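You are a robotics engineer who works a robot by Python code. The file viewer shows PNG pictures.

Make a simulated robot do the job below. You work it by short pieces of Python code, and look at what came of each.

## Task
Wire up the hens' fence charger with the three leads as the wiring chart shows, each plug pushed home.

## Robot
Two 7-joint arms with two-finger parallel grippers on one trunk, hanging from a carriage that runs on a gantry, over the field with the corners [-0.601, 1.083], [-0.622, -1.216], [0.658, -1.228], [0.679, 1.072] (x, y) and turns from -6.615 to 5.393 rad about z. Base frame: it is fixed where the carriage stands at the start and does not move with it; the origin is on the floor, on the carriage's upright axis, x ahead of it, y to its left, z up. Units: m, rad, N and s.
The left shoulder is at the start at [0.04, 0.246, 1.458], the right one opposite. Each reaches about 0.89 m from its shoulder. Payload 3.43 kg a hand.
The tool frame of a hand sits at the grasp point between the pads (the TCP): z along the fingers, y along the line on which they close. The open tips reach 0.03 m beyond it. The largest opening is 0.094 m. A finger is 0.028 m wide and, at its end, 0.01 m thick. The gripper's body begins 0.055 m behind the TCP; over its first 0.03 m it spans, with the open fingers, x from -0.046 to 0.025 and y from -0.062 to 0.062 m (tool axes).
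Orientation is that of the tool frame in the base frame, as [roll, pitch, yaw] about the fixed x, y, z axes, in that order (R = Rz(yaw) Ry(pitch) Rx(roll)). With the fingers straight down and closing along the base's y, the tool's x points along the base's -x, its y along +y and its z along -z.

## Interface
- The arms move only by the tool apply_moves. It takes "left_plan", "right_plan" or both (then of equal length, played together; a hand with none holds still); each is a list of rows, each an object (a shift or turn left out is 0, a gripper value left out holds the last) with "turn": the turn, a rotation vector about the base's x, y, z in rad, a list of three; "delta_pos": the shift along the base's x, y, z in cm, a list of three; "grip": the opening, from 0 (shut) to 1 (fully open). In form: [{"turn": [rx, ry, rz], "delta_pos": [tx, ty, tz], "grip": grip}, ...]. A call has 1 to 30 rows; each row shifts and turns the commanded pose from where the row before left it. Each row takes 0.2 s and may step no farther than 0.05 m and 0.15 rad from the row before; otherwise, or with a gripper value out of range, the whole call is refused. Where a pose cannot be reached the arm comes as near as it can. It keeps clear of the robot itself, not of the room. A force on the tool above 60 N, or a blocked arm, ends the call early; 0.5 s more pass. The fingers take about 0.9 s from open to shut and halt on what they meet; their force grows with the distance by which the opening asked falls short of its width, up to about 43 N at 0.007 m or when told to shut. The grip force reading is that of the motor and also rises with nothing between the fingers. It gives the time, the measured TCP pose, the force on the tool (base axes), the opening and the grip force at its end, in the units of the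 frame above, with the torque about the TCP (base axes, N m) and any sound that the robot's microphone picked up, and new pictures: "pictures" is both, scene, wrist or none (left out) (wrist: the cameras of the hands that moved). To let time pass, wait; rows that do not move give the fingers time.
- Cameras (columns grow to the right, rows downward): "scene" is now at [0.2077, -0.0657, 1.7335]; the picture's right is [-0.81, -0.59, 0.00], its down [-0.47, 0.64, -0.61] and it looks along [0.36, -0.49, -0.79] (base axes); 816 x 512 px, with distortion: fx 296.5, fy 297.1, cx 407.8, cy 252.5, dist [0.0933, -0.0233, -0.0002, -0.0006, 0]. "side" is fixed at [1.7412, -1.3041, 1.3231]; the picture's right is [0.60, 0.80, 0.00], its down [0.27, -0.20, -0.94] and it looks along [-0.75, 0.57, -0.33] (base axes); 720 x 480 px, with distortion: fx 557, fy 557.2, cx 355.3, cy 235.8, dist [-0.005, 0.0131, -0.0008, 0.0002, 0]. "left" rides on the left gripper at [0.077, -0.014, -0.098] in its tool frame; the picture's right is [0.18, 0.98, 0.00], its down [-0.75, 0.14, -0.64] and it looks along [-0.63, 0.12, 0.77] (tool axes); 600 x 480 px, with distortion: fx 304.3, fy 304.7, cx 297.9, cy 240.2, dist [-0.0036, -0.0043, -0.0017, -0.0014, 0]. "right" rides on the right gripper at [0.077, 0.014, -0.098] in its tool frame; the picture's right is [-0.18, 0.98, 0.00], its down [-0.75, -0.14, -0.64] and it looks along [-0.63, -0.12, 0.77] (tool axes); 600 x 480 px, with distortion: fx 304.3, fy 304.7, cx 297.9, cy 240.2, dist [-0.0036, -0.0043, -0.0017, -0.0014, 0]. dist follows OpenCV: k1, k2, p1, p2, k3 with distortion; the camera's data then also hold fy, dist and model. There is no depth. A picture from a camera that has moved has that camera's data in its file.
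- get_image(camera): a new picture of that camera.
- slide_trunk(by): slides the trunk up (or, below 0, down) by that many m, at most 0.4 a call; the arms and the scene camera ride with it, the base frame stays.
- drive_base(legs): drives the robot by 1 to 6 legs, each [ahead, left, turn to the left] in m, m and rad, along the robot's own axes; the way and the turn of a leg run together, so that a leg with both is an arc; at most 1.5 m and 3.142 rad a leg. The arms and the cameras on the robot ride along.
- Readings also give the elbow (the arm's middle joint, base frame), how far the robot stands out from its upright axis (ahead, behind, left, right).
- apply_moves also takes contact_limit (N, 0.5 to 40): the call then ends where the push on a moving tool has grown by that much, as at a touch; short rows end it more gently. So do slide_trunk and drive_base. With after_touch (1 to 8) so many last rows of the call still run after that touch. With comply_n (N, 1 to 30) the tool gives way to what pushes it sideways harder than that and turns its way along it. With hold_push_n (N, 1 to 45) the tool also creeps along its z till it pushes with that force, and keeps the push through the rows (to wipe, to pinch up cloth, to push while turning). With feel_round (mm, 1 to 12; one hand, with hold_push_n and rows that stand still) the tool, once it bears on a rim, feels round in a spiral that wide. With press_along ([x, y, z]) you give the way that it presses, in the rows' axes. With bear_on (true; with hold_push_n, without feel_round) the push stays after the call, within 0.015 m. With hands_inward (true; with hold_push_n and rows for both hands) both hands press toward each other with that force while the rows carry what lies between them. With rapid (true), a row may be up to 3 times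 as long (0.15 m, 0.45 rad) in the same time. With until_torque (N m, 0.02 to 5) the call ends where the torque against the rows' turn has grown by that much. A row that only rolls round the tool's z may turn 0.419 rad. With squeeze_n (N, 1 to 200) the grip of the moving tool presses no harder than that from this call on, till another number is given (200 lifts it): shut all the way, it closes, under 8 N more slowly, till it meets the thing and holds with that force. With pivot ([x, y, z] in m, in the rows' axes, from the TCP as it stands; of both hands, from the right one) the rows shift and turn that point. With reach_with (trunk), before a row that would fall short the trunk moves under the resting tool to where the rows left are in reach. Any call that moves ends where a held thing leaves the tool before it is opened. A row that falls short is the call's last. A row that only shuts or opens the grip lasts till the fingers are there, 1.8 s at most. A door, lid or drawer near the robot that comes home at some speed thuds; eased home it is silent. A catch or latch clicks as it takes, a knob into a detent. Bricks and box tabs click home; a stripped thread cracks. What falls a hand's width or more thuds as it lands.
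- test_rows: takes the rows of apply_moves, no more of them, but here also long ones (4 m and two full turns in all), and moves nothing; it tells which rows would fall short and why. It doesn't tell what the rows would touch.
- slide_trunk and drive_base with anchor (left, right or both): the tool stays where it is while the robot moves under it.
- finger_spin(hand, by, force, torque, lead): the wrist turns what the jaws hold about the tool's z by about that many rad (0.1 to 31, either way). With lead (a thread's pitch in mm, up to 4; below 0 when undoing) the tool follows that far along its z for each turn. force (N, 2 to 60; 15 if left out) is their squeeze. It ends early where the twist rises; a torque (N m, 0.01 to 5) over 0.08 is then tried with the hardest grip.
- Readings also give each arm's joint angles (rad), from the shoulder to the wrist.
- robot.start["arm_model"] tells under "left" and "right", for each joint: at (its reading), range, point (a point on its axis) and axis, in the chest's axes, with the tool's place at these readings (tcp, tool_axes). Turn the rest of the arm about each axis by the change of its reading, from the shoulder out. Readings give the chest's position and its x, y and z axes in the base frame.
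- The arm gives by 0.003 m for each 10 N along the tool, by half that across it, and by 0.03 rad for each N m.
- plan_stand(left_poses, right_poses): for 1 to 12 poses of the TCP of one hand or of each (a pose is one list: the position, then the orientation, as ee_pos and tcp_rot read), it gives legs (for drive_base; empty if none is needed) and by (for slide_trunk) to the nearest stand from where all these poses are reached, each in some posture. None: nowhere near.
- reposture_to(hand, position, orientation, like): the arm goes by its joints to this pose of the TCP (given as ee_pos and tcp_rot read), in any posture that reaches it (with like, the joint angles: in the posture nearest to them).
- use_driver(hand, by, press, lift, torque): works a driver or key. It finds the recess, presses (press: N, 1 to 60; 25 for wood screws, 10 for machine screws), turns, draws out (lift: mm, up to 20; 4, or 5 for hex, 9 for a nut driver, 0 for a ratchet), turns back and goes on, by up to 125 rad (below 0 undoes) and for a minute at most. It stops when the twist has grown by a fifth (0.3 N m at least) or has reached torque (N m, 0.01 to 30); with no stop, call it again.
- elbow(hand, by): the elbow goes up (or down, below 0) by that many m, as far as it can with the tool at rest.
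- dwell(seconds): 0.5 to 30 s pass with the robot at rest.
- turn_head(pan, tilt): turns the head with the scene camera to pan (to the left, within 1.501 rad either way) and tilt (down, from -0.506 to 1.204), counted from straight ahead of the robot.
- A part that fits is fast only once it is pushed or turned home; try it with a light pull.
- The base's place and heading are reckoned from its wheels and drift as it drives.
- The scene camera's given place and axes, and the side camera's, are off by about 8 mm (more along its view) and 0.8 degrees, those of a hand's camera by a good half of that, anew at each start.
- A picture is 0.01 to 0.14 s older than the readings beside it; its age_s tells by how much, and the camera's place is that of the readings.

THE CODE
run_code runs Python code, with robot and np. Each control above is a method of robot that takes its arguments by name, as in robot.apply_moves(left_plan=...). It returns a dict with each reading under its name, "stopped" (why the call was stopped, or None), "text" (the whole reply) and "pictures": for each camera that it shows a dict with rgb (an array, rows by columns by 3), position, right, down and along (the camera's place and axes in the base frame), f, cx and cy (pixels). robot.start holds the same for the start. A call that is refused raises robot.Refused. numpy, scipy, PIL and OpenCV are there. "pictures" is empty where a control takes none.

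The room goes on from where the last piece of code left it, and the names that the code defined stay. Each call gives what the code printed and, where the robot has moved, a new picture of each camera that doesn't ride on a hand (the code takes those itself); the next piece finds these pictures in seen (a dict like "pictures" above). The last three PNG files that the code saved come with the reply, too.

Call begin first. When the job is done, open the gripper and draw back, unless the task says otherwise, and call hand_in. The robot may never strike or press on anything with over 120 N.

Request:
begin()

```text
The code runs in /workdir/runs/start0.
clock: 0.0
left_ee_pos: [0.3887, -0.0503, 1.0126]
left_tcp_rot: [3.14, 0.001, -3.141]
left_force: [0.1, -0.1, -1.2]
left_ft_torque: [0.02, -0.01, 0.01]
left_gripper_width: 0.094
left_grasp_force: 0.0
left_joint angles: [0.173, -0.126, -0.717, 1.637, 0.07, -1.85, 0.66]
left_elbow: [0.1199, 0.1837, 1.1332]
right_ee_pos: [0.2574, -0.2962, 0.9714]
right_tcp_rot: [-3.14, 0.001, -3.141]
right_force: [-0.1, 0.3, -0.4]
right_ft_torque: [0.02, 0.01, 0.03]
right_gripper_width: 0.0941
right_grasp_force: 0.0
right_joint angles: [-0.475, 0.211, -0.134, 2.185, 0.84, -1.737, -0.616]
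right_elbow: [-0.0845, -0.3132, 1.147]
trunk travel left (down, up): [-0.611, 0.17]
robot x, y, heading: [0.0002, 0.0034, -0.002]
stands out: [0.443, 0.153, 0.31, 0.375]
chest position: [0.0003, 0.0005, 1.4585]
chest axes: [[1.0, 0.0, 0.0], [0.0, 1.0, 0.0], [0.0, 0.0, 1.0]]
head pan, tilt: [-0.942, 0.913]
at 0 s; pictures: scene, side
```

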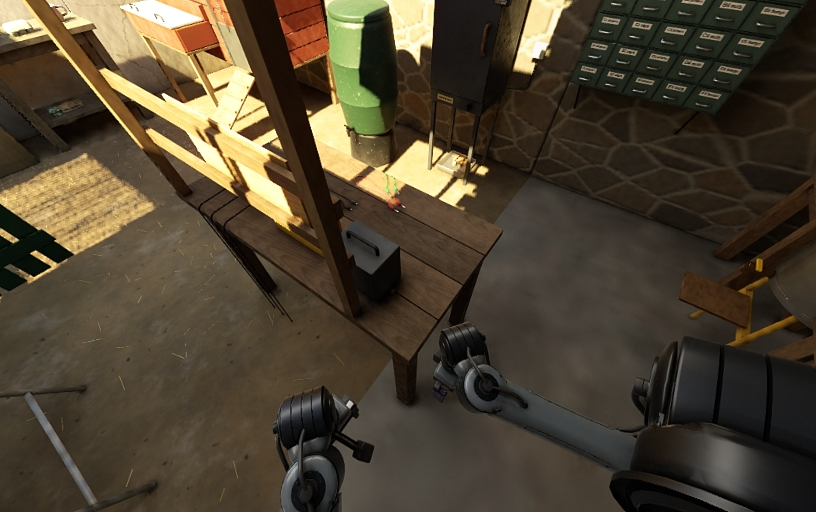

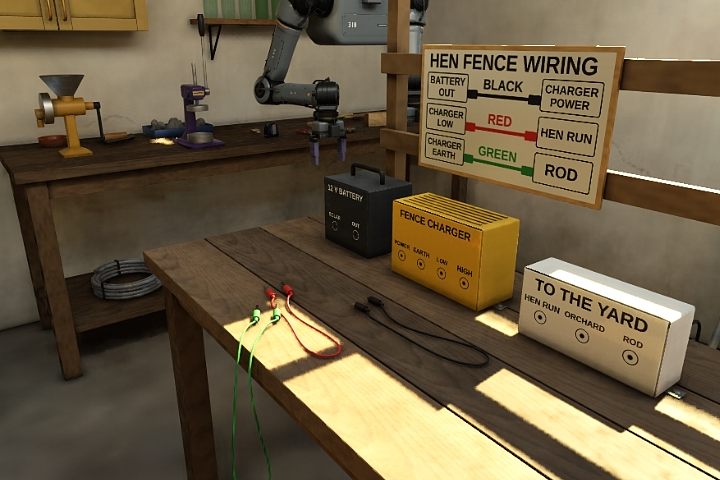

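```python
from PIL import Image
import cv2, json
print(robot.start.keys())
print(robot.start['text'])
print(robot.start['arm_model'])
for k,p in robot.start['pictures'].items():
    print(k,{a:(b if a!='rgb' else b.shape) for a,b in p.items()})
def save(p,name,box=None,s=2):
    im=Image.fromarray(p['rgb'] if isinstance(p,dict) else p)
    if box: im=im.crop(box)
    im=im.resize((int(im.width*s),int(im.height*s)),Image.LANCZOS)
    im.save(name)
save(robot.start['pictures']['side'],'side.png',s=2)
save(robot.start['pictures']['scene'],'scene.png',s=2)
```

```text
dict_keys(['stopped', 'text', 'clock', 'left_ee_pos', 'left_tcp_rot', 'left_force', 'left_ft_torque', 'left_gripper_width', 'left_grasp_force', 'left_joint angles', 'left_elbow', 'right_ee_pos', 'right_tcp_rot', 'right_force', 'right_ft_torque', 'right_gripper_width', 'right_grasp_force', 'right_joint angles', 'right_elbow', 'trunk travel left (down, up)', 'robot x, y, heading', 'stands out', 'chest position', 'chest axes', 'head pan, tilt', 'pictures', 'arm_model'])
clock: 0.0
left_ee_pos: [0.3887, -0.0503, 1.0126]
left_tcp_rot: [3.14, 0.001, -3.141]
left_force: [0.1, -0.1, -1.2]
left_ft_torque: [0.02, -0.01, 0.01]
left_gripper_width: 0.094
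left_grasp_force: 0.0
left_joint angles: [0.173, -0.126, -0.717, 1.637, 0.07, -1.85, 0.66]
left_elbow: [0.1199, 0.1837, 1.1332]
right_ee_pos: [0.2574, -0.2962, 0.9714]
right_tcp_rot: [-3.14, 0.001, -3.141]
right_force: [-0.1, 0.3, -0.4]
right_ft_torque: [0.02, 0.01, 0.03]
right_gripper_width: 0.0941
right_grasp_force: 0.0
right_joint angles: [-0.475, 0.211, -0.134, 2.185, 0.84, -1.737, -0.616]
right_elbow: [-0.0845, -0.3132, 1.147]
trunk travel left (down, up): [-0.611, 0.17]
robot x, y, heading: [0.0002, 0.0034, -0.002]
stands out: [0.443, 0.153, 0.31, 0.375]
chest position: [0.0003, 0.0005, 1.4585]
chest axes: [[1.0, 0.0, 0.0], [0.0, 1.0, 0.0], [0.0, 0.0, 1.0]]
head pan, tilt: [-0.942, 0.913]
{'left': {'at': [0.17191, -0.12619, -0.71785, 1.63764, 0.06946, -1.8504, 0.65991], 'range': [[-1.15192, 2.96706], [-0.40143, 2.56563], [-2.56563, 2.56563], [0.03491, 2.51327], [-1.46608, 1.46608], [-2.00713, 2.00713], [-3.00197, 3.00197]], 'point': [[0.04, 0.1732, 0.0], [0.04, 0.2462, 0.0], [0.0573, 0.2334, -0.0993], [0.1203, 0.1831, -0.3245], [0.3295, -0.004, -0.2767], [0.3888, -0.0501, -0.2551], [0.3888, -0.0501, -0.3101]], 'axis': [[0.0, -1.0, 0.0], [0.9852, 0.0, 0.1711], [-0.1698, 0.1259, 0.9774], [-0.6642, -0.7473, -0.0191], [-0.218, 0.1692, 0.9612], [-0.6131, -0.79, 0.0], [0.0, 0.0, 1.0]], 'slides': [False, False, False, False, False, False, False], 'tcp': [0.3888, -0.0501, -0.4451], 'tool_axes': [[-1.0, 0.0001, 0.0], [0.0001, 1.0, 0.0], [0.0, 0.0, -1.0]]}, 'right': {'at': [-0.47543, 0.21031, -0.13369, 2.18498, 0.8402, -1.7373, -0.61697], 'range': [[-1.15192, 2.96706], [-0.40143, 2.56563], [-2.56563, 2.56563], [0.03491, 2.51327], [-1.46608, 1.46608], [-2.00713, 2.00713], [-3.00197, 3.00197]], 'point': [[0.04, -0.1732, 0.0], [0.04, -0.2462, 0.0], [-0.0055, -0.2674, -0.0884],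 [-0.0845, -0.3129, -0.3095], [0.1936, -0.2516, -0.3092], [0.2565, -0.2962, -0.2963], [0.2564, -0.2962, -0.3513]], 'axis': [[0.0, -1.0, 0.0], [-0.8891, 0.0, 0.4578], [-0.4477, -0.2088, -0.8695], [0.2132, -0.9692, 0.123], [0.1346, -0.0956, -0.9863], [-0.5784, -0.8158, 0.0001], [-0.0006, 0.0003, -1.0]], 'slides': [False, False, False, False, False, False, False], 'tcp': [0.2564, -0.2962, -0.4863], 'tool_axes': [[-1.0, -0.0002, 0.0006], [-0.0002, 1.0, 0.0003], [-0.0006, 0.0003, -1.0]]}}
scene {'position': array([ 0.2077, -0.0657,  1.7335]), 'right': array([-0.8092, -0.5875,  0.    ]), 'down': array([-0.465 ,  0.6405, -0.6112]), 'along': array([ 0.3591, -0.4946, -0.7915]), 'f': 296.5, 'cx': 407.8, 'cy': 252.5, 'fy': 297.1, 'dist': array([ 0.0933, -0.0233, -0.0002, -0.0006,  0.    ]), 'model': 'radial', 'age_s': 0.125, 'rgb': (512, 816, 3)}
right {'position': array([ 0.1792, -0.2821,  1.0686]), 'right': array([1.841e-01, 9.829e-01, 8.000e-04]), 'down': array([ 0.7538, -0.1417,  0.6416]), 'along': array([ 0.6308, -0.1176, -0.767 ]), 'f': 304.3, 'cx': 297.9, 'cy': 240.2, 'fy': 304.7, 'dist': array([-0.0036, -0.0043, -0.0017, -0.0014,  0.    ]), 'model': 'radial', 'age_s': 0.126, 'rgb': (480, 600, 3)}
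left {'position': array([ 0.3117, -0.0634,  1.1101]), 'right': array([-1.848e-01,  9.828e-01,  1.000e-04]), 'down': array([0.7525, 0.1414, 0.6432]), 'along': array([ 0.632 ,  0.119 , -0.7657]), 'f': 304.3, 'cx': 297.9, 'cy': 240.2, 'fy': 304.7, 'dist': array([-0.0036, -0.0043, -0.0017, -0.0014,  0.    ]), 'model': 'radial', 'age_s': 0.11, 'rgb': (480, 600, 3)}
side {'position': array([ 1.7412, -1.3041,  1.3231]), 'right': array([0.6028, 0.7979, 0.    ]), 'down': array([ 0.2653, -0.2005, -0.9431]), 'along': array([-0.7525,  0.5685, -0.3326]), 'f': 557.0, 'cx': 355.3, 'cy': 235.8, 'fy': 557.2, 'dist': array([-0.005 ,  0.0131, -0.0008,  0.0002,  0.    ]), 'model': 'radial', 'age_s': 0.098, 'rgb': (480, 720, 3)}
at 0 s; pictures: side.png, scene.png
```

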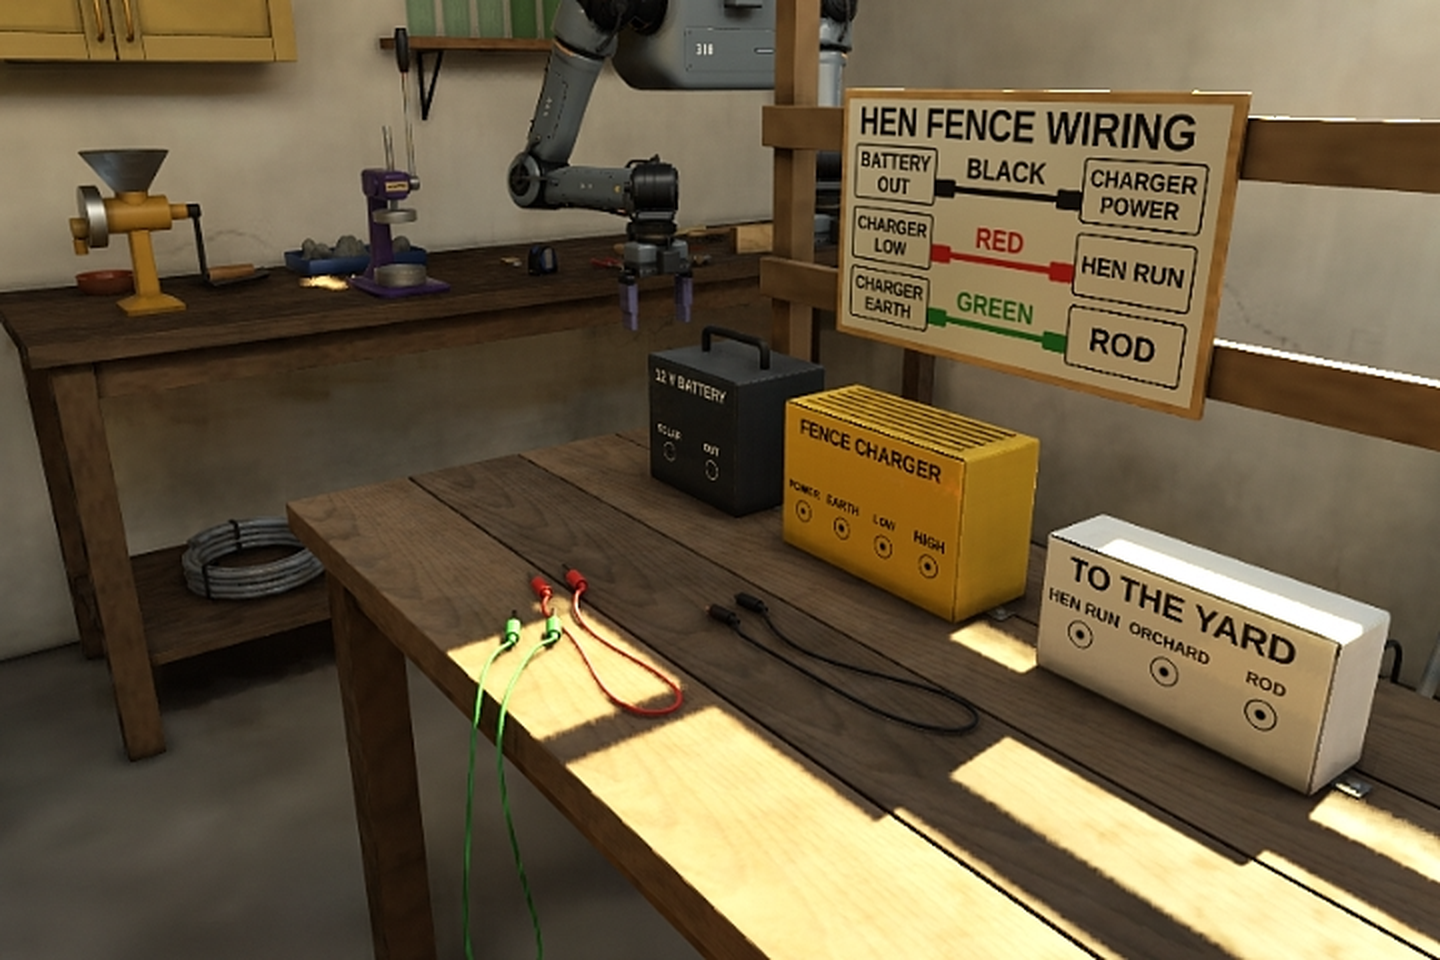

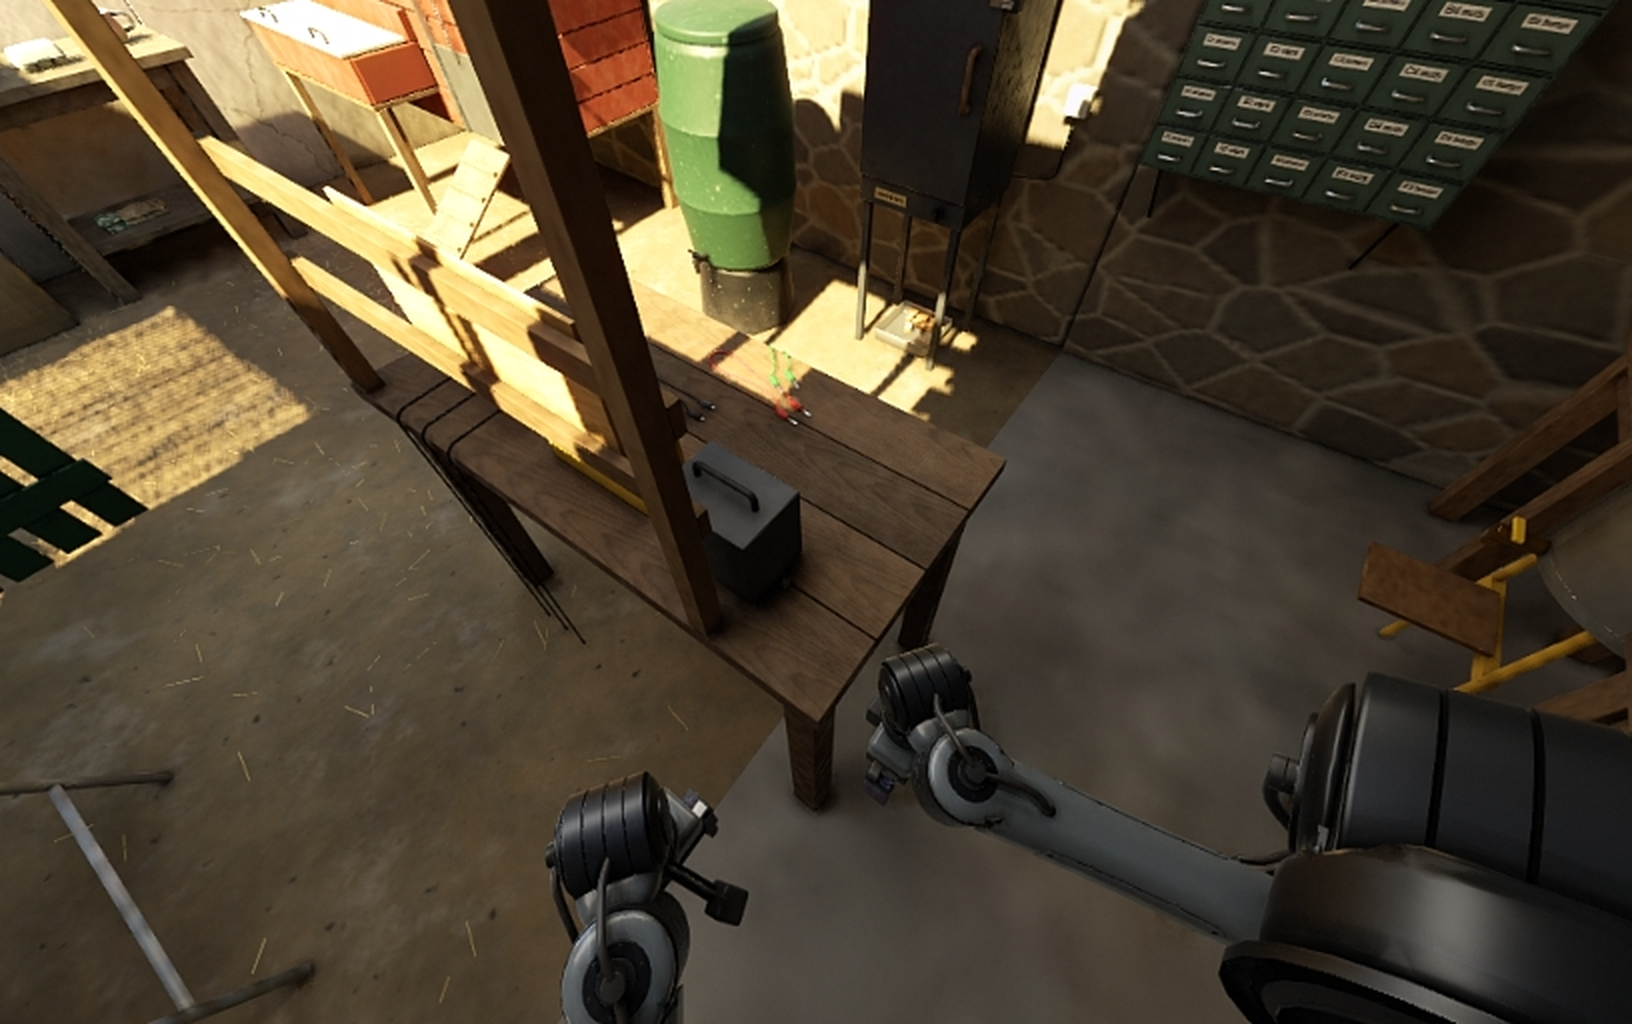

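```python
from scipy.spatial.transform import Rotation as Rot
def K(p): return np.array([[p['f'],0,p['cx']],[0,p['fy'],p['cy']],[0,0,1]])
def Rc(p):
    M=np.array([p['right'],p['down'],p['along']]).T
    u,s,vt=np.linalg.svd(M); return u@vt
def ray(p,uv):
    x=cv2.undistortPoints(np.array([[uv]],float),K(p),np.array(p['dist'],float))[0,0]
    d=Rc(p)@np.array([x[0],x[1],1]); return np.array(p['position'],float),d/np.linalg.norm(d)
def proj(p,X):
    X=np.atleast_2d(X).astype(float)
    c=(X-p['position'])@Rc(p)
    return cv2.projectPoints(c,np.zeros(3),np.zeros(3),K(p),np.array(p['dist'],float))[0][:,0,:]
def tri(obs):
    A=np.zeros((3,3));b=np.zeros(3);rs=[]
    for p,uv in obs:
        o,d=ray(p,uv);M=np.eye(3)-np.outer(d,d);A+=M;b+=M@o;rs.append((M,o))
    X=np.linalg.solve(A,b)
    return X,[round(float(np.linalg.norm(M@(X-o))),4) for M,o in rs]
def onz(p,uv,z):
    o,d=ray(p,uv); return o+d*(z-o[2])/d[2]
def onplane(p,uv,P0,n):
    o,d=ray(p,uv); return o+d*((np.array(P0)-o)@n)/(d@n)
np.set_printoptions(precision=4,suppress=True,linewidth=150)
S0=robot.start['pictures']; sc=S0['scene']; sd=S0['side']
h=lambda a,b:(a/2-.25,b/2-.25)
print('corner',tri([(sc,h(1005,461)),(sd,h(288,503))]))
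print('red1',tri([(sc,h(795,404)),(sd,h(541,586))]))
print('red2',tri([(sc,h(783,412)),(sd,h(576,579))]))
print('green1',tri([(sc,h(790,373)),(sd,h(513,629))]))
print('green2',tri([(sc,h(775,381)),(sd,h(553,626))]))
print('bat top FL',tri([(sc,h(800,497)),(sd,h(649,352))]))
z=tri([(sc,h(1005,461)),(sd,h(288,503))])[0][2]
for n,uv in dict(backL=(820,722),post=(712,632),post2=(372,388),backR=(352,385),frontR=(530,290)).items(): print(n,onz(sc,h(*uv),z))
for n,uv in dict(batFL=(651,476),batFR=(736,517),chFL=(783,545),chFR=(955,622),chBR=(1024,595),yFL=(1037,663),yFR=(1310,795),yBR=(1360,765),front=(755,958),bl1=(722,615),bl2=(752,603),blloop=(977,718),redloop=(680,705)).items(): print(n,onz(sd,h(*uv),z))
```

```text
corner (array([ 0.3775, -0.9449,  0.8248]), [0.0054, 0.0054])
red1 (array([ 0.8163, -0.8233,  0.8384]), [0.0013, 0.0013])
red2 (array([ 0.8225, -0.7871,  0.8385]), [0.0023, 0.0023])
green1 (array([ 0.8859, -0.8934,  0.8411]), [0.0034, 0.0034])
green2 (array([ 0.8989, -0.8567,  0.8376]), [0.0018, 0.0018])
bat top FL (array([ 0.5752, -0.5254,  0.9932]), [0.0018, 0.0018])
backL [ 0.375  -0.3062  0.8248]
post [ 0.6043 -0.3191  0.8248]
post2 [ 1.5879 -0.3277  0.8248]
backR [ 1.6287 -0.3086  0.8248]
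frontR [ 1.6294 -0.7673  0.8248]
batFL [ 0.578  -0.5256  0.8248]
batFR [ 0.7619 -0.5266  0.8248]
chFL [ 0.8613 -0.5371  0.8248]
chFR [ 1.1071 -0.5274  0.8248]
chBR [ 1.1093 -0.4249  0.8248]
yFL [ 1.2064 -0.5303  0.8248]
yFR [ 1.4524 -0.532   0.8248]
yBR [ 1.4567 -0.4629  0.8248]
front [ 1.331  -0.9611  0.8248]
bl1 [ 0.9584 -0.6992  0.8248]
bl2 [ 0.9554 -0.6588  0.8248]
blloop [ 1.2346 -0.6456  0.8248]
redloop [ 1.0698 -0.8298  0.8248]
at 0 s; pictures: none, as the robot has not moved
```

```python
for n,uv in dict(wall1=(1062,348),wall2=(1430,500),wood=(1440,515),mixer=(1382,634),smoker1=(860,338),smoker2=(932,368),barrel=(745,330)).items(): print(n,onz(sc,h(*uv),0))
r=robot.turn_head(pan=-1.5,tilt=0.6); save(r['pictures']['scene'],'a.png',s=1.5); A1=r['pictures']['scene']
r=robot.turn_head(pan=0,tilt=0.3); save(r['pictures']['scene'],'b.png',s=1.5)
r=robot.turn_head(pan=-0.8,tilt=0.0); save(r['pictures']['scene'],'c.png',s=1.5)
```

```text
wall1 [ 0.6209 -2.5313  0.    ]
wall2 [-0.7252 -2.4265  0.    ]
wood [-0.7577 -2.3696  0.    ]
mixer [-0.6698 -1.7545  0.    ]
smoker1 [ 1.408  -2.0686 -0.    ]
smoker2 [ 1.03   -2.0769 -0.    ]
barrel [ 1.8806 -1.7981  0.    ]
at 5 s; pictures: scene, side, a.png, b.png, c.png
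```

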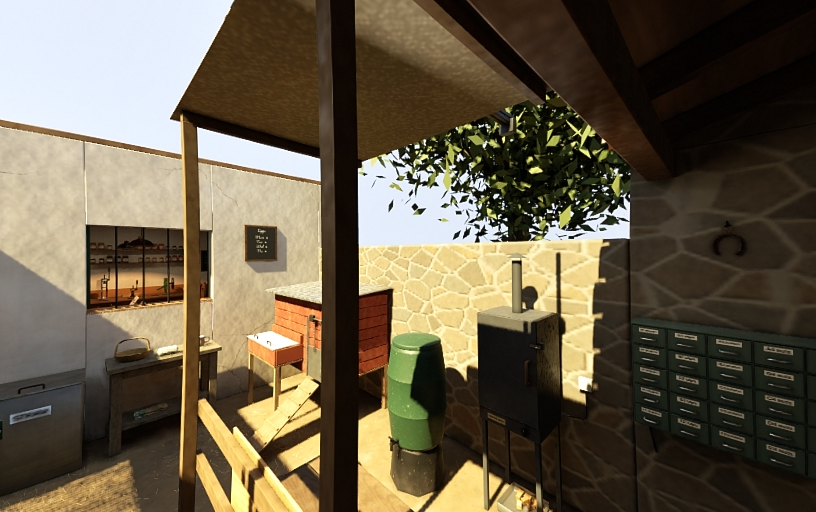

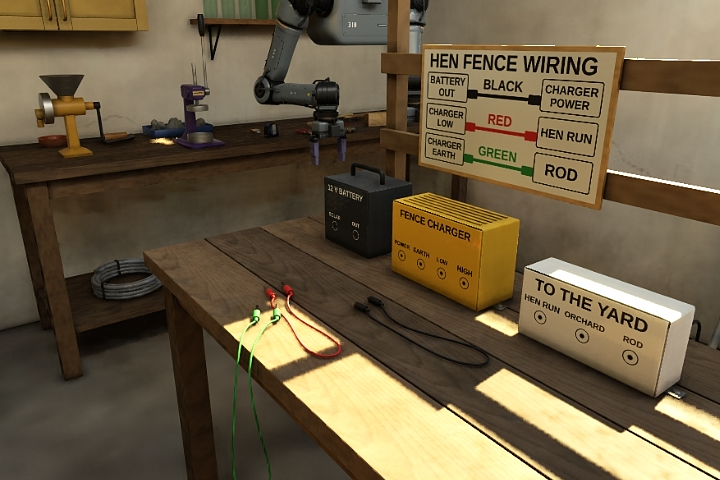

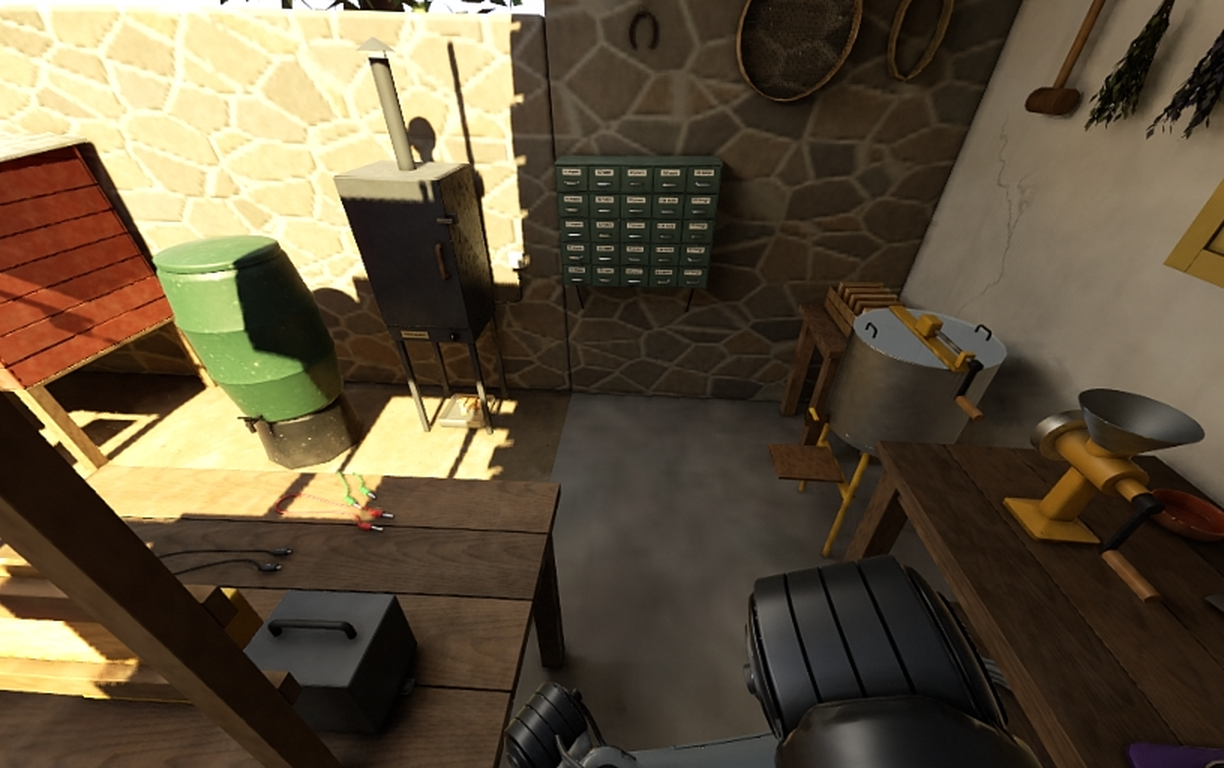

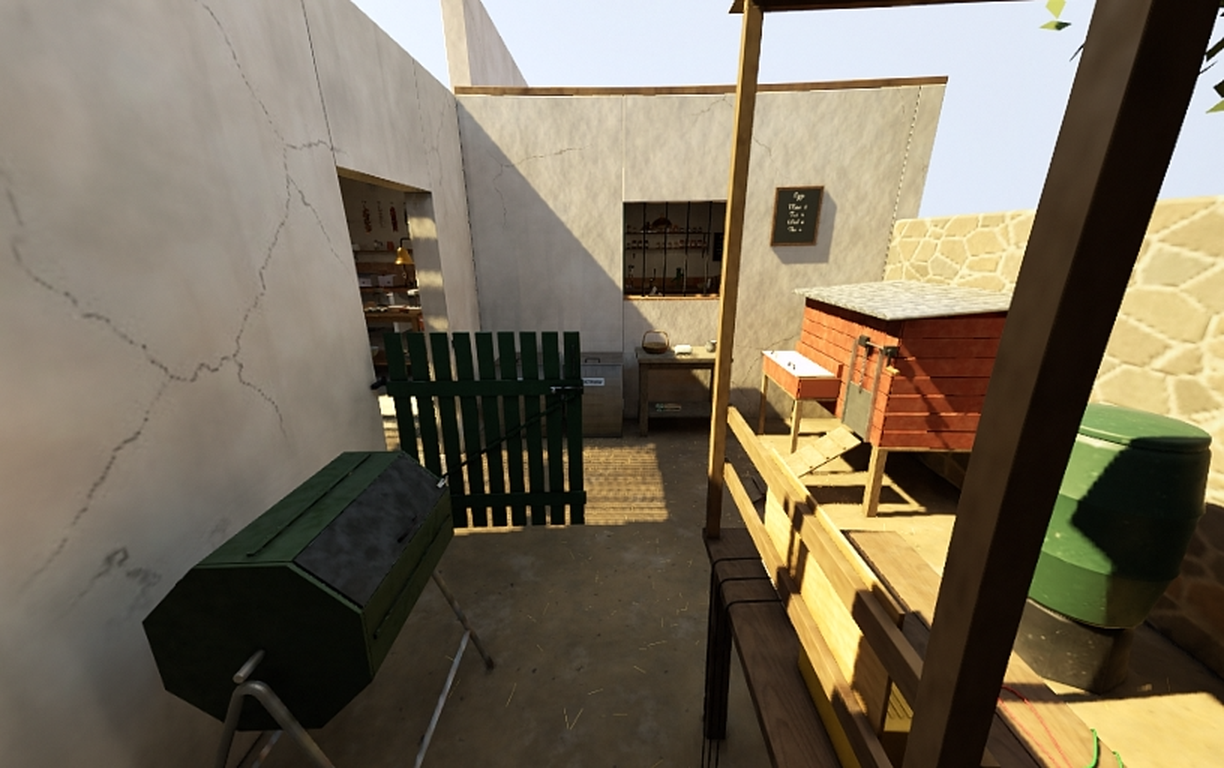

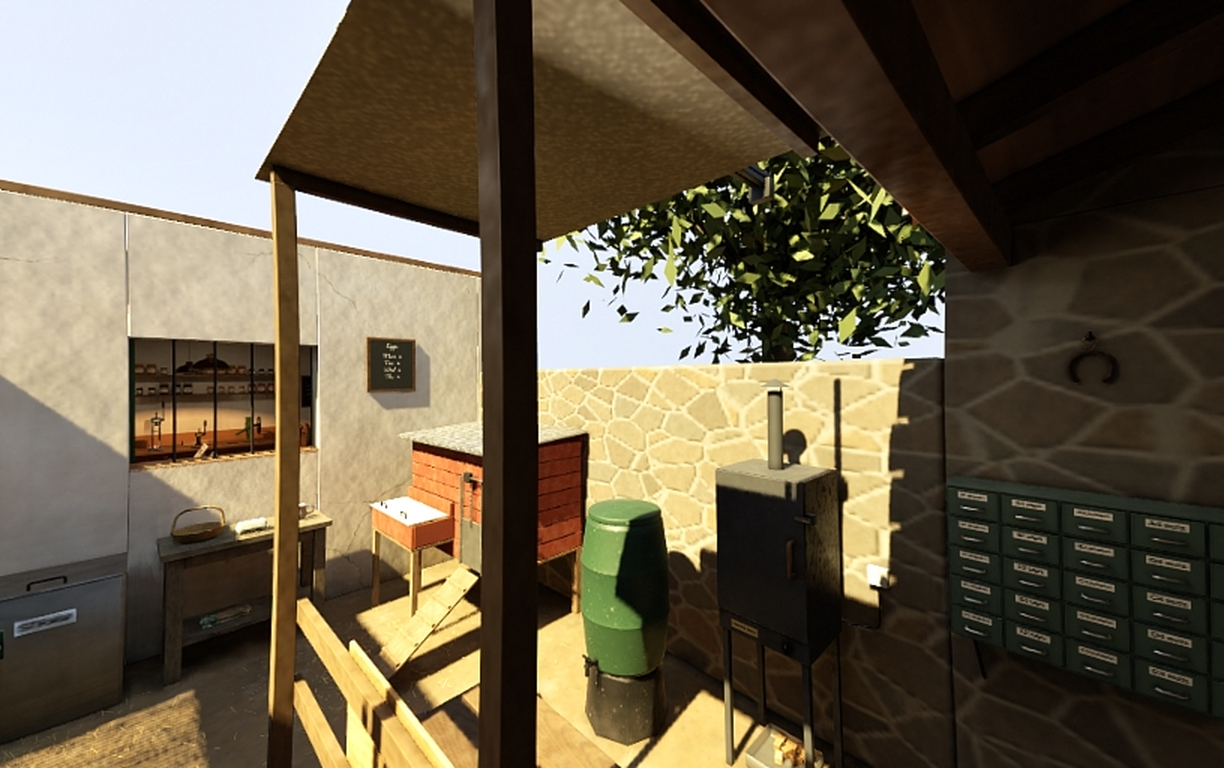

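```python
C1=r['pictures']['scene']
r=robot.drive_base(legs=[[0,-1.1,0]]); print(r['text'])
r=robot.turn_head(pan=0.3,tilt=-0.45); C2=r['pictures']['scene']; save(C2,'a.png',s=1.5)
r=robot.turn_head(pan=0.45,tilt=0.7); C3=r['pictures']['scene']; save(C3,'b.png',s=2)
```

```text
clock: 10.4
left_ee_pos: [0.3875, -1.1406, 1.0122]
left_tcp_rot: [3.141, -0.001, 3.138]
left_force: [0.6, 0.5, -0.3]
left_ft_torque: [0.0, 0.0, 0.01]
left_gripper_width: 0.094
left_grasp_force: 0.1
left_joint angles: [0.173, -0.126, -0.717, 1.637, 0.07, -1.85, 0.66]
left_elbow: [0.1203, -0.9065, 1.1315]
right_ee_pos: [0.2535, -1.3858, 0.971]
right_tcp_rot: [3.141, 0.0, 3.138]
right_force: [0.1, 0.2, -0.5]
right_ft_torque: [0.0, -0.01, -0.03]
right_gripper_width: 0.0941
right_grasp_force: 0.0
right_joint angles: [-0.475, 0.209, -0.133, 2.185, 0.84, -1.737, -0.618]
right_elbow: [-0.0859, -1.4049, 1.1501]
trunk travel left (down, up): [-0.611, 0.17]
robot x, y, heading: [-0.0027, -1.0902, -0.001]
stands out: [0.443, 0.153, 0.31, 0.374]
chest position: [-0.0025, -1.0903, 1.4575]
chest axes: [[1.0, -0.0031, 0.0], [0.0031, 1.0, 0.0], [0.0, 0.0, 1.0]]
head pan, tilt: [-0.798, 0.002]
at 14 s; pictures: scene, side, a.png, b.png
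```

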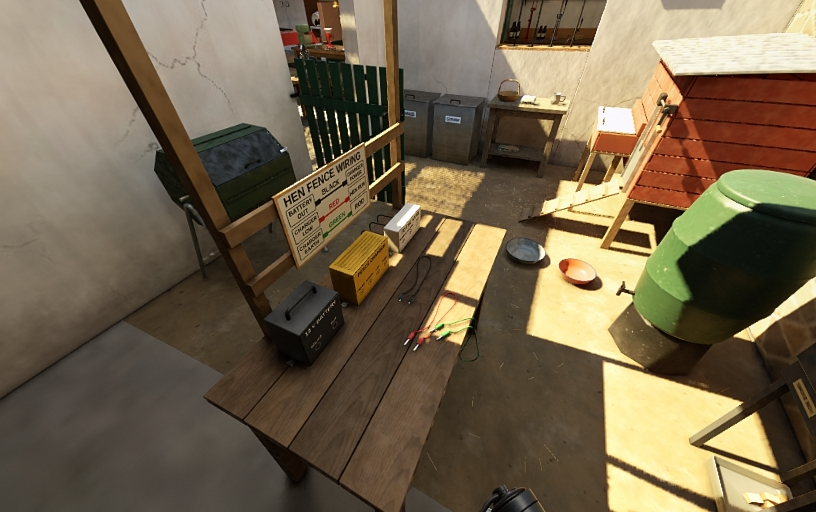

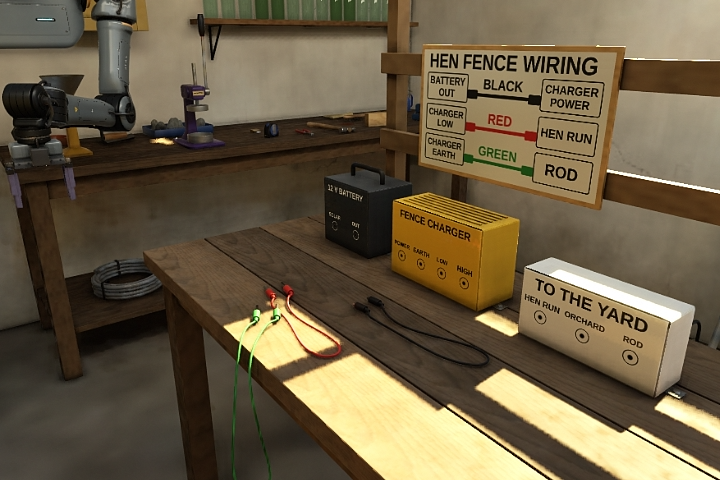

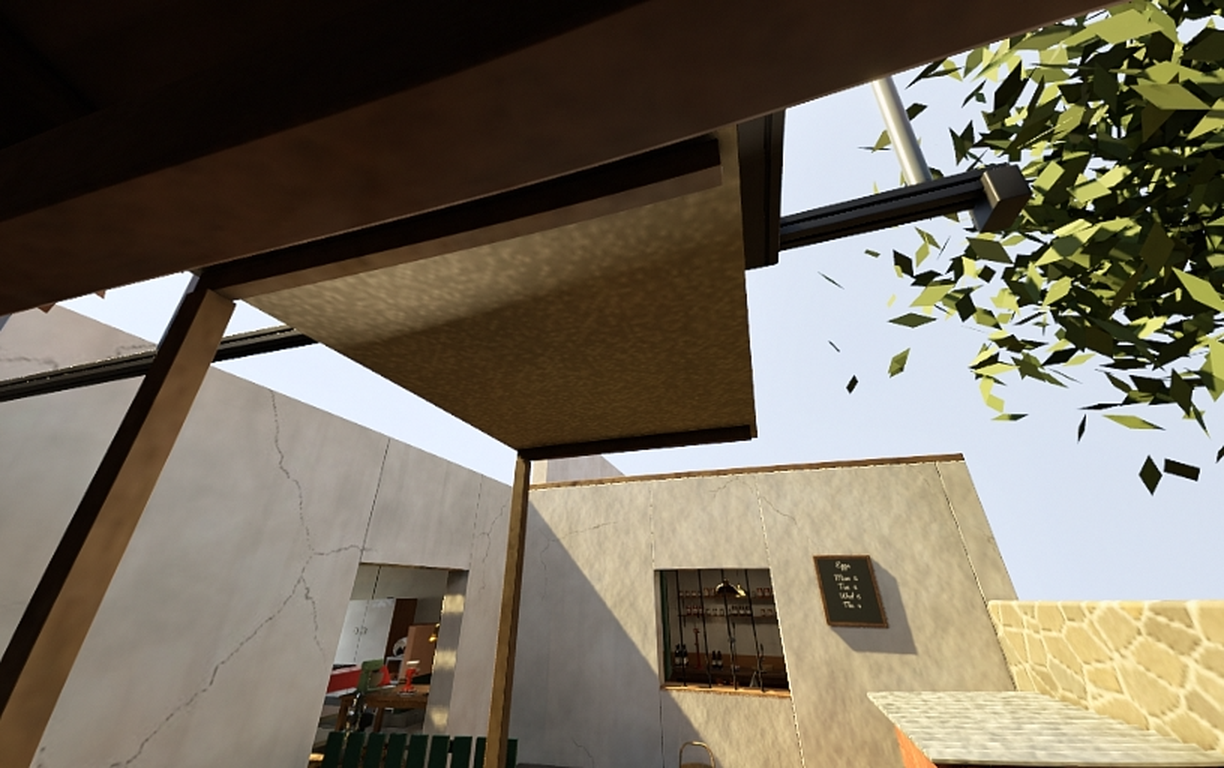

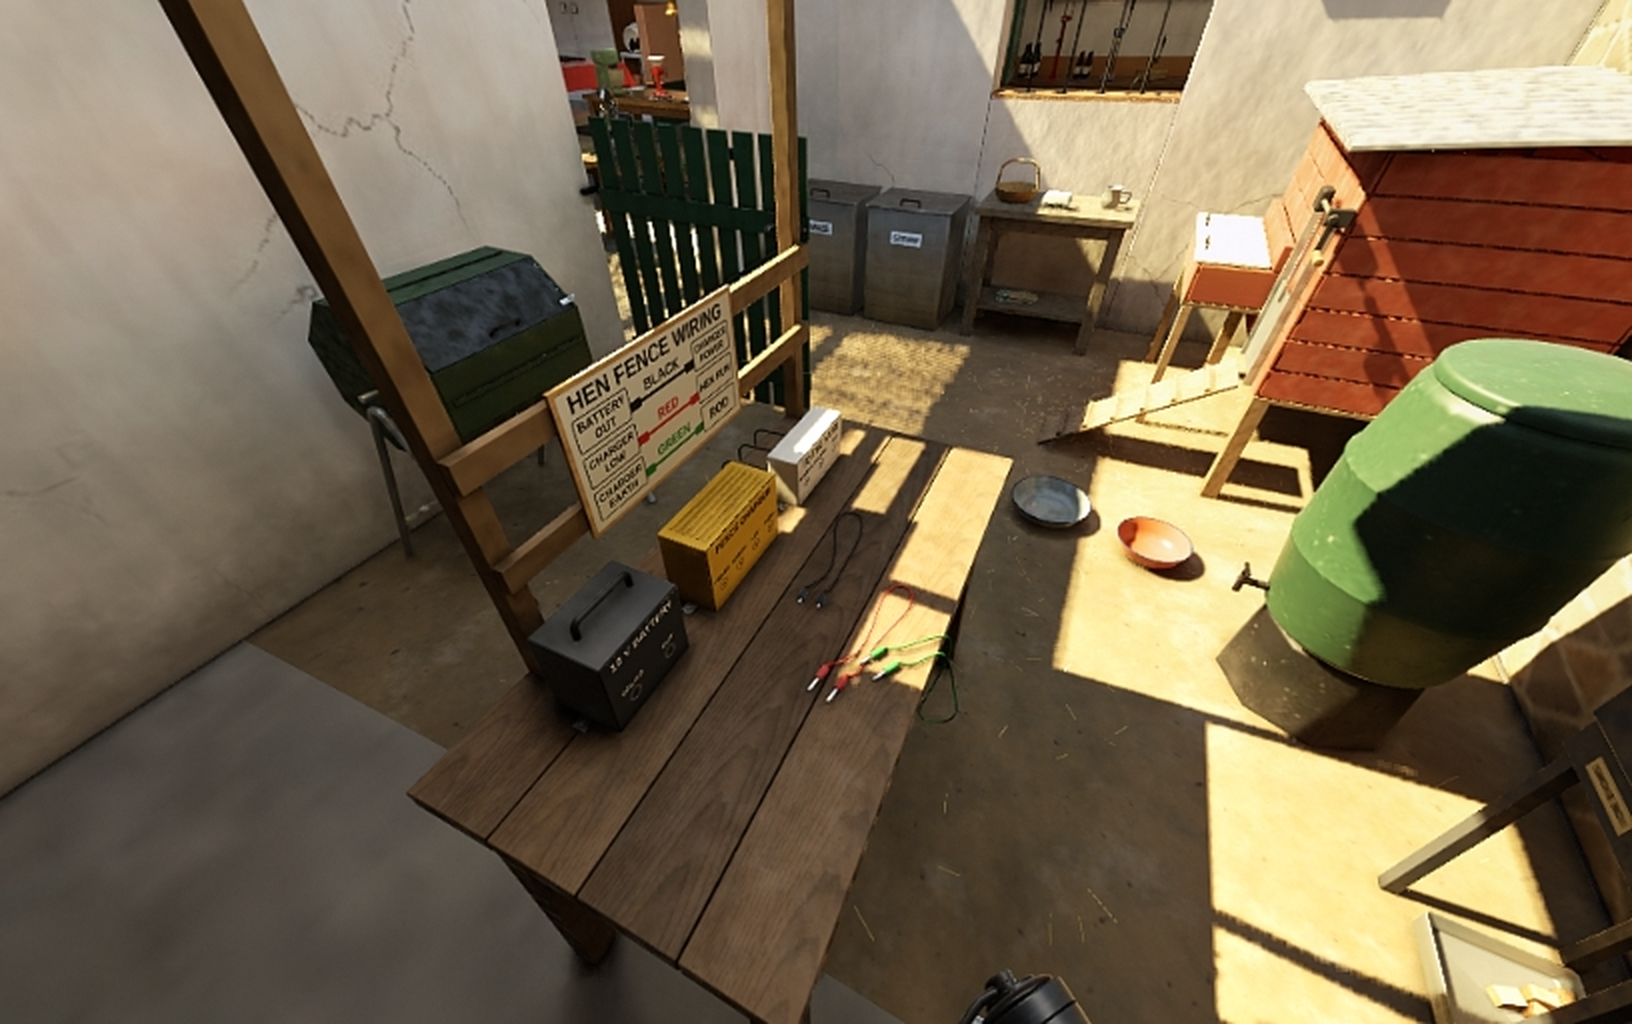

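```python
g=lambda a,b:(a/1.5,b/1.5)
print('canopy far',tri([(C1,g(541,243)),(C2,g(757,437))]))
print('rafter near end',tri([(C1,g(815,150)),(C2,g(721,167))]))
print('post top far',tri([(C1,g(285,185)),(C2,g(523,460))]))
for uv in [(968,270),(1007,265),(1007,225),(945,250)]:
    print(uv,onplane(C1,g(*uv),[0,-2.53,0],np.array([0,1.,0])))
for uv in [(0,312),(600,165),(1130,5),(0,222),(600,5),(0,150)]:
    o,d=ray(C2,g(*uv)); print(uv,o,d,d[2]/d[0])
for uv in [(700,0),(968,270),(843,0),(1007,265)]:
    o,d=ray(C1,g(*uv)); print(uv,o,d,d[2]/d[0])
print('rail end',ray(C2,g(1000,200)))
r=robot.turn_head(pan=1.5,tilt=-0.5); C4=r['pictures']['scene']; save(C4,'a.png',s=1.5)
r=robot.turn_head(pan=-1.5,tilt=-0.5); C5=r['pictures']['scene']; save(C5,'b.png',s=1.5)
```

```text
canopy far (array([ 1.6172, -1.106 ,  2.3191]), [0.0158, 0.0158])
rafter near end (array([ 0.6101, -1.0798,  2.3059]), [0.0043, 0.0043])
post top far (array([ 1.5901, -0.3315,  2.2881]), [0.0019, 0.0019])
(968, 270) [ 0.529  -2.53    2.2776]
(1007, 265) [ 0.412  -2.53    2.2755]
(1007, 225) [ 0.415  -2.53    2.4348]
(945, 250) [ 0.6055 -2.53    2.378 ]
(0, 312) [ 0.2344 -1.0668  1.8641] [0.2693 0.8985 0.3467] 1.287440697771259
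(600, 165) [ 0.2344 -1.0668  1.8641] [0.5941 0.2061 0.7775] 1.3088258833200497
(1130, 5) [ 0.2344 -1.0668  1.8641] [ 0.5157 -0.5185  0.6821] 1.3226015628447794
(0, 222) [ 0.2344 -1.0668  1.8641] [0.2185 0.8696 0.4428] 2.0265948505252025
(600, 5) [ 0.2344 -1.0668  1.8641] [0.4064 0.1446 0.9022] 2.2199340708458095
(0, 150) [ 0.2344 -1.0668  1.8641] [0.1777 0.8398 0.5131] 2.8879697504037094
(700, 0) [ 0.2302 -0.0719  1.8227] [ 0.4342 -0.6532  0.6203] 1.428618955816466
(968, 270) [ 0.2302 -0.0719  1.8227] [ 0.1187 -0.9764  0.1807] 1.5226626958697809
(843, 0) [ 0.2302 -0.0719  1.8227] [ 0.2546 -0.7723  0.5821] 2.2866593820519086
(1007, 265) [ 0.2302 -0.0719  1.8227] [ 0.0726 -0.9809  0.1807] 2.490489842145945
rail end (array([ 0.2344, -1.0668,  1.8641]), array([ 0.6992, -0.4244,  0.5753]))
at 19 s; pictures: scene, side, a.png, b.png
```

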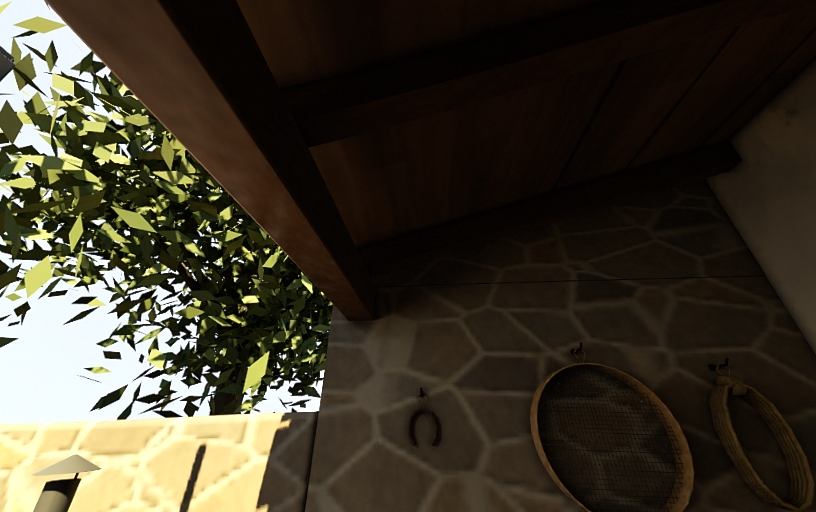

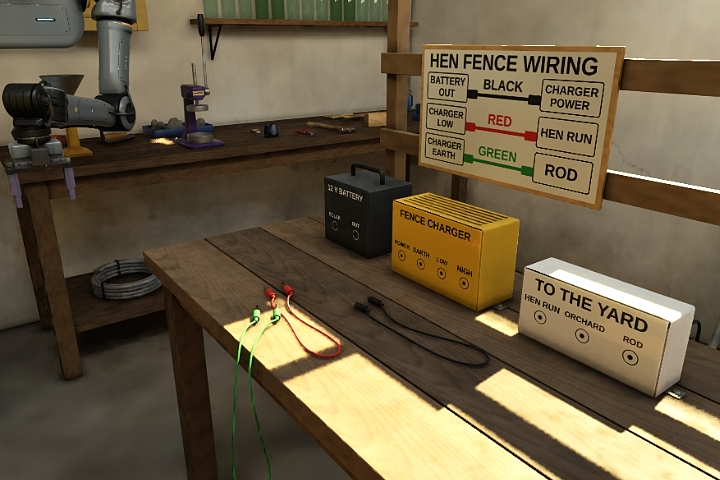

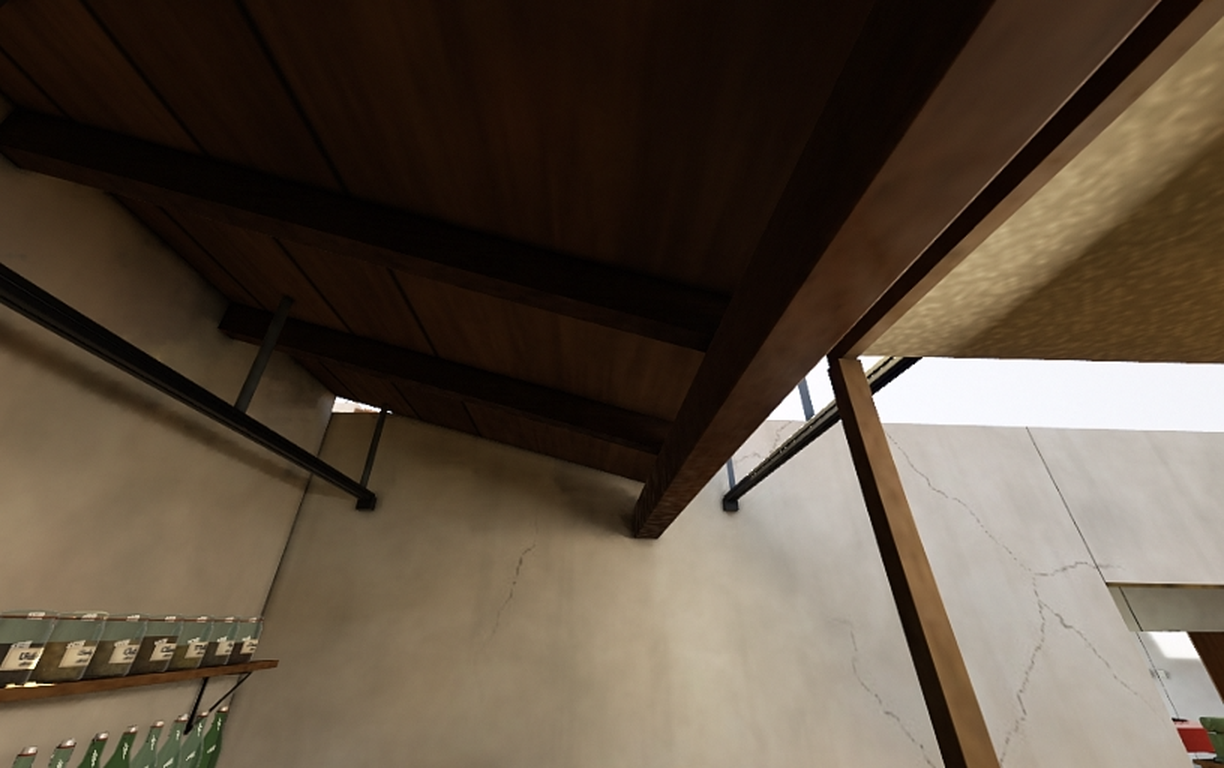

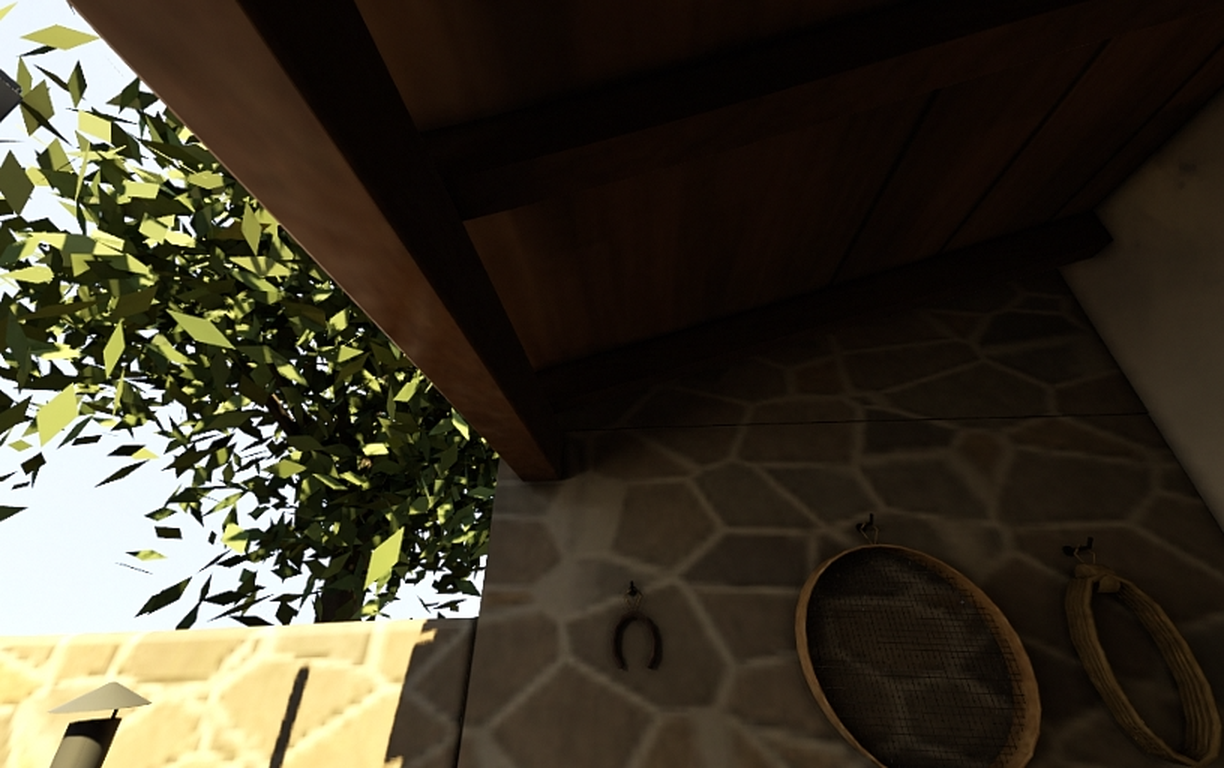

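```python
def toolR(az,t):
    # az: heading of the pin direction; t: lean of fingers from straight down toward it; camera behind
    d=np.array([np.cos(az),np.sin(az),0]);Z=np.array([0,0,1.])
    z=d*np.sin(t)-Z*np.cos(t); x=-d*np.cos(t)-Z*np.sin(t); y=np.cross(z,x)
    return np.array([x,y,z]).T
def rpy(R): return Rot.from_matrix(R).as_euler('xyz').tolist()
def pose(p,R): return list(map(float,p))+rpy(R)
D=np.deg2rad
Rin=toolR(D(90),D(25))
for name,ps in dict(rod=[pose([1.40,-0.57,0.90],Rin)],bat=[pose([0.71,-0.57,0.90],Rin)],
   pick=[pose([0.83,-0.82,0.86],toolR(D(180),D(25)))],
   all=[pose([1.40,-0.57,0.90],Rin),pose([0.71,-0.57,0.90],Rin),pose([0.83,-0.82,0.86],toolR(D(180),D(25))),pose([0.96,-0.68,0.86],toolR(D(180),D(25)))]).items():
    try:
        q=robot.plan_stand(right_poses=ps); print(name,q['text'])
    except Exception as e: print(name,e)
```

```text
rod legs: None
by: None
bat legs: [[0.3, 0.3, 0.0]]
by: -0.2
pick legs: [[0.3, 0.3, 0.0], [0.0, 0.0, 0.262]]
by: -0.3
all legs: None
by: None
at 19 s; pictures: scene, side
```

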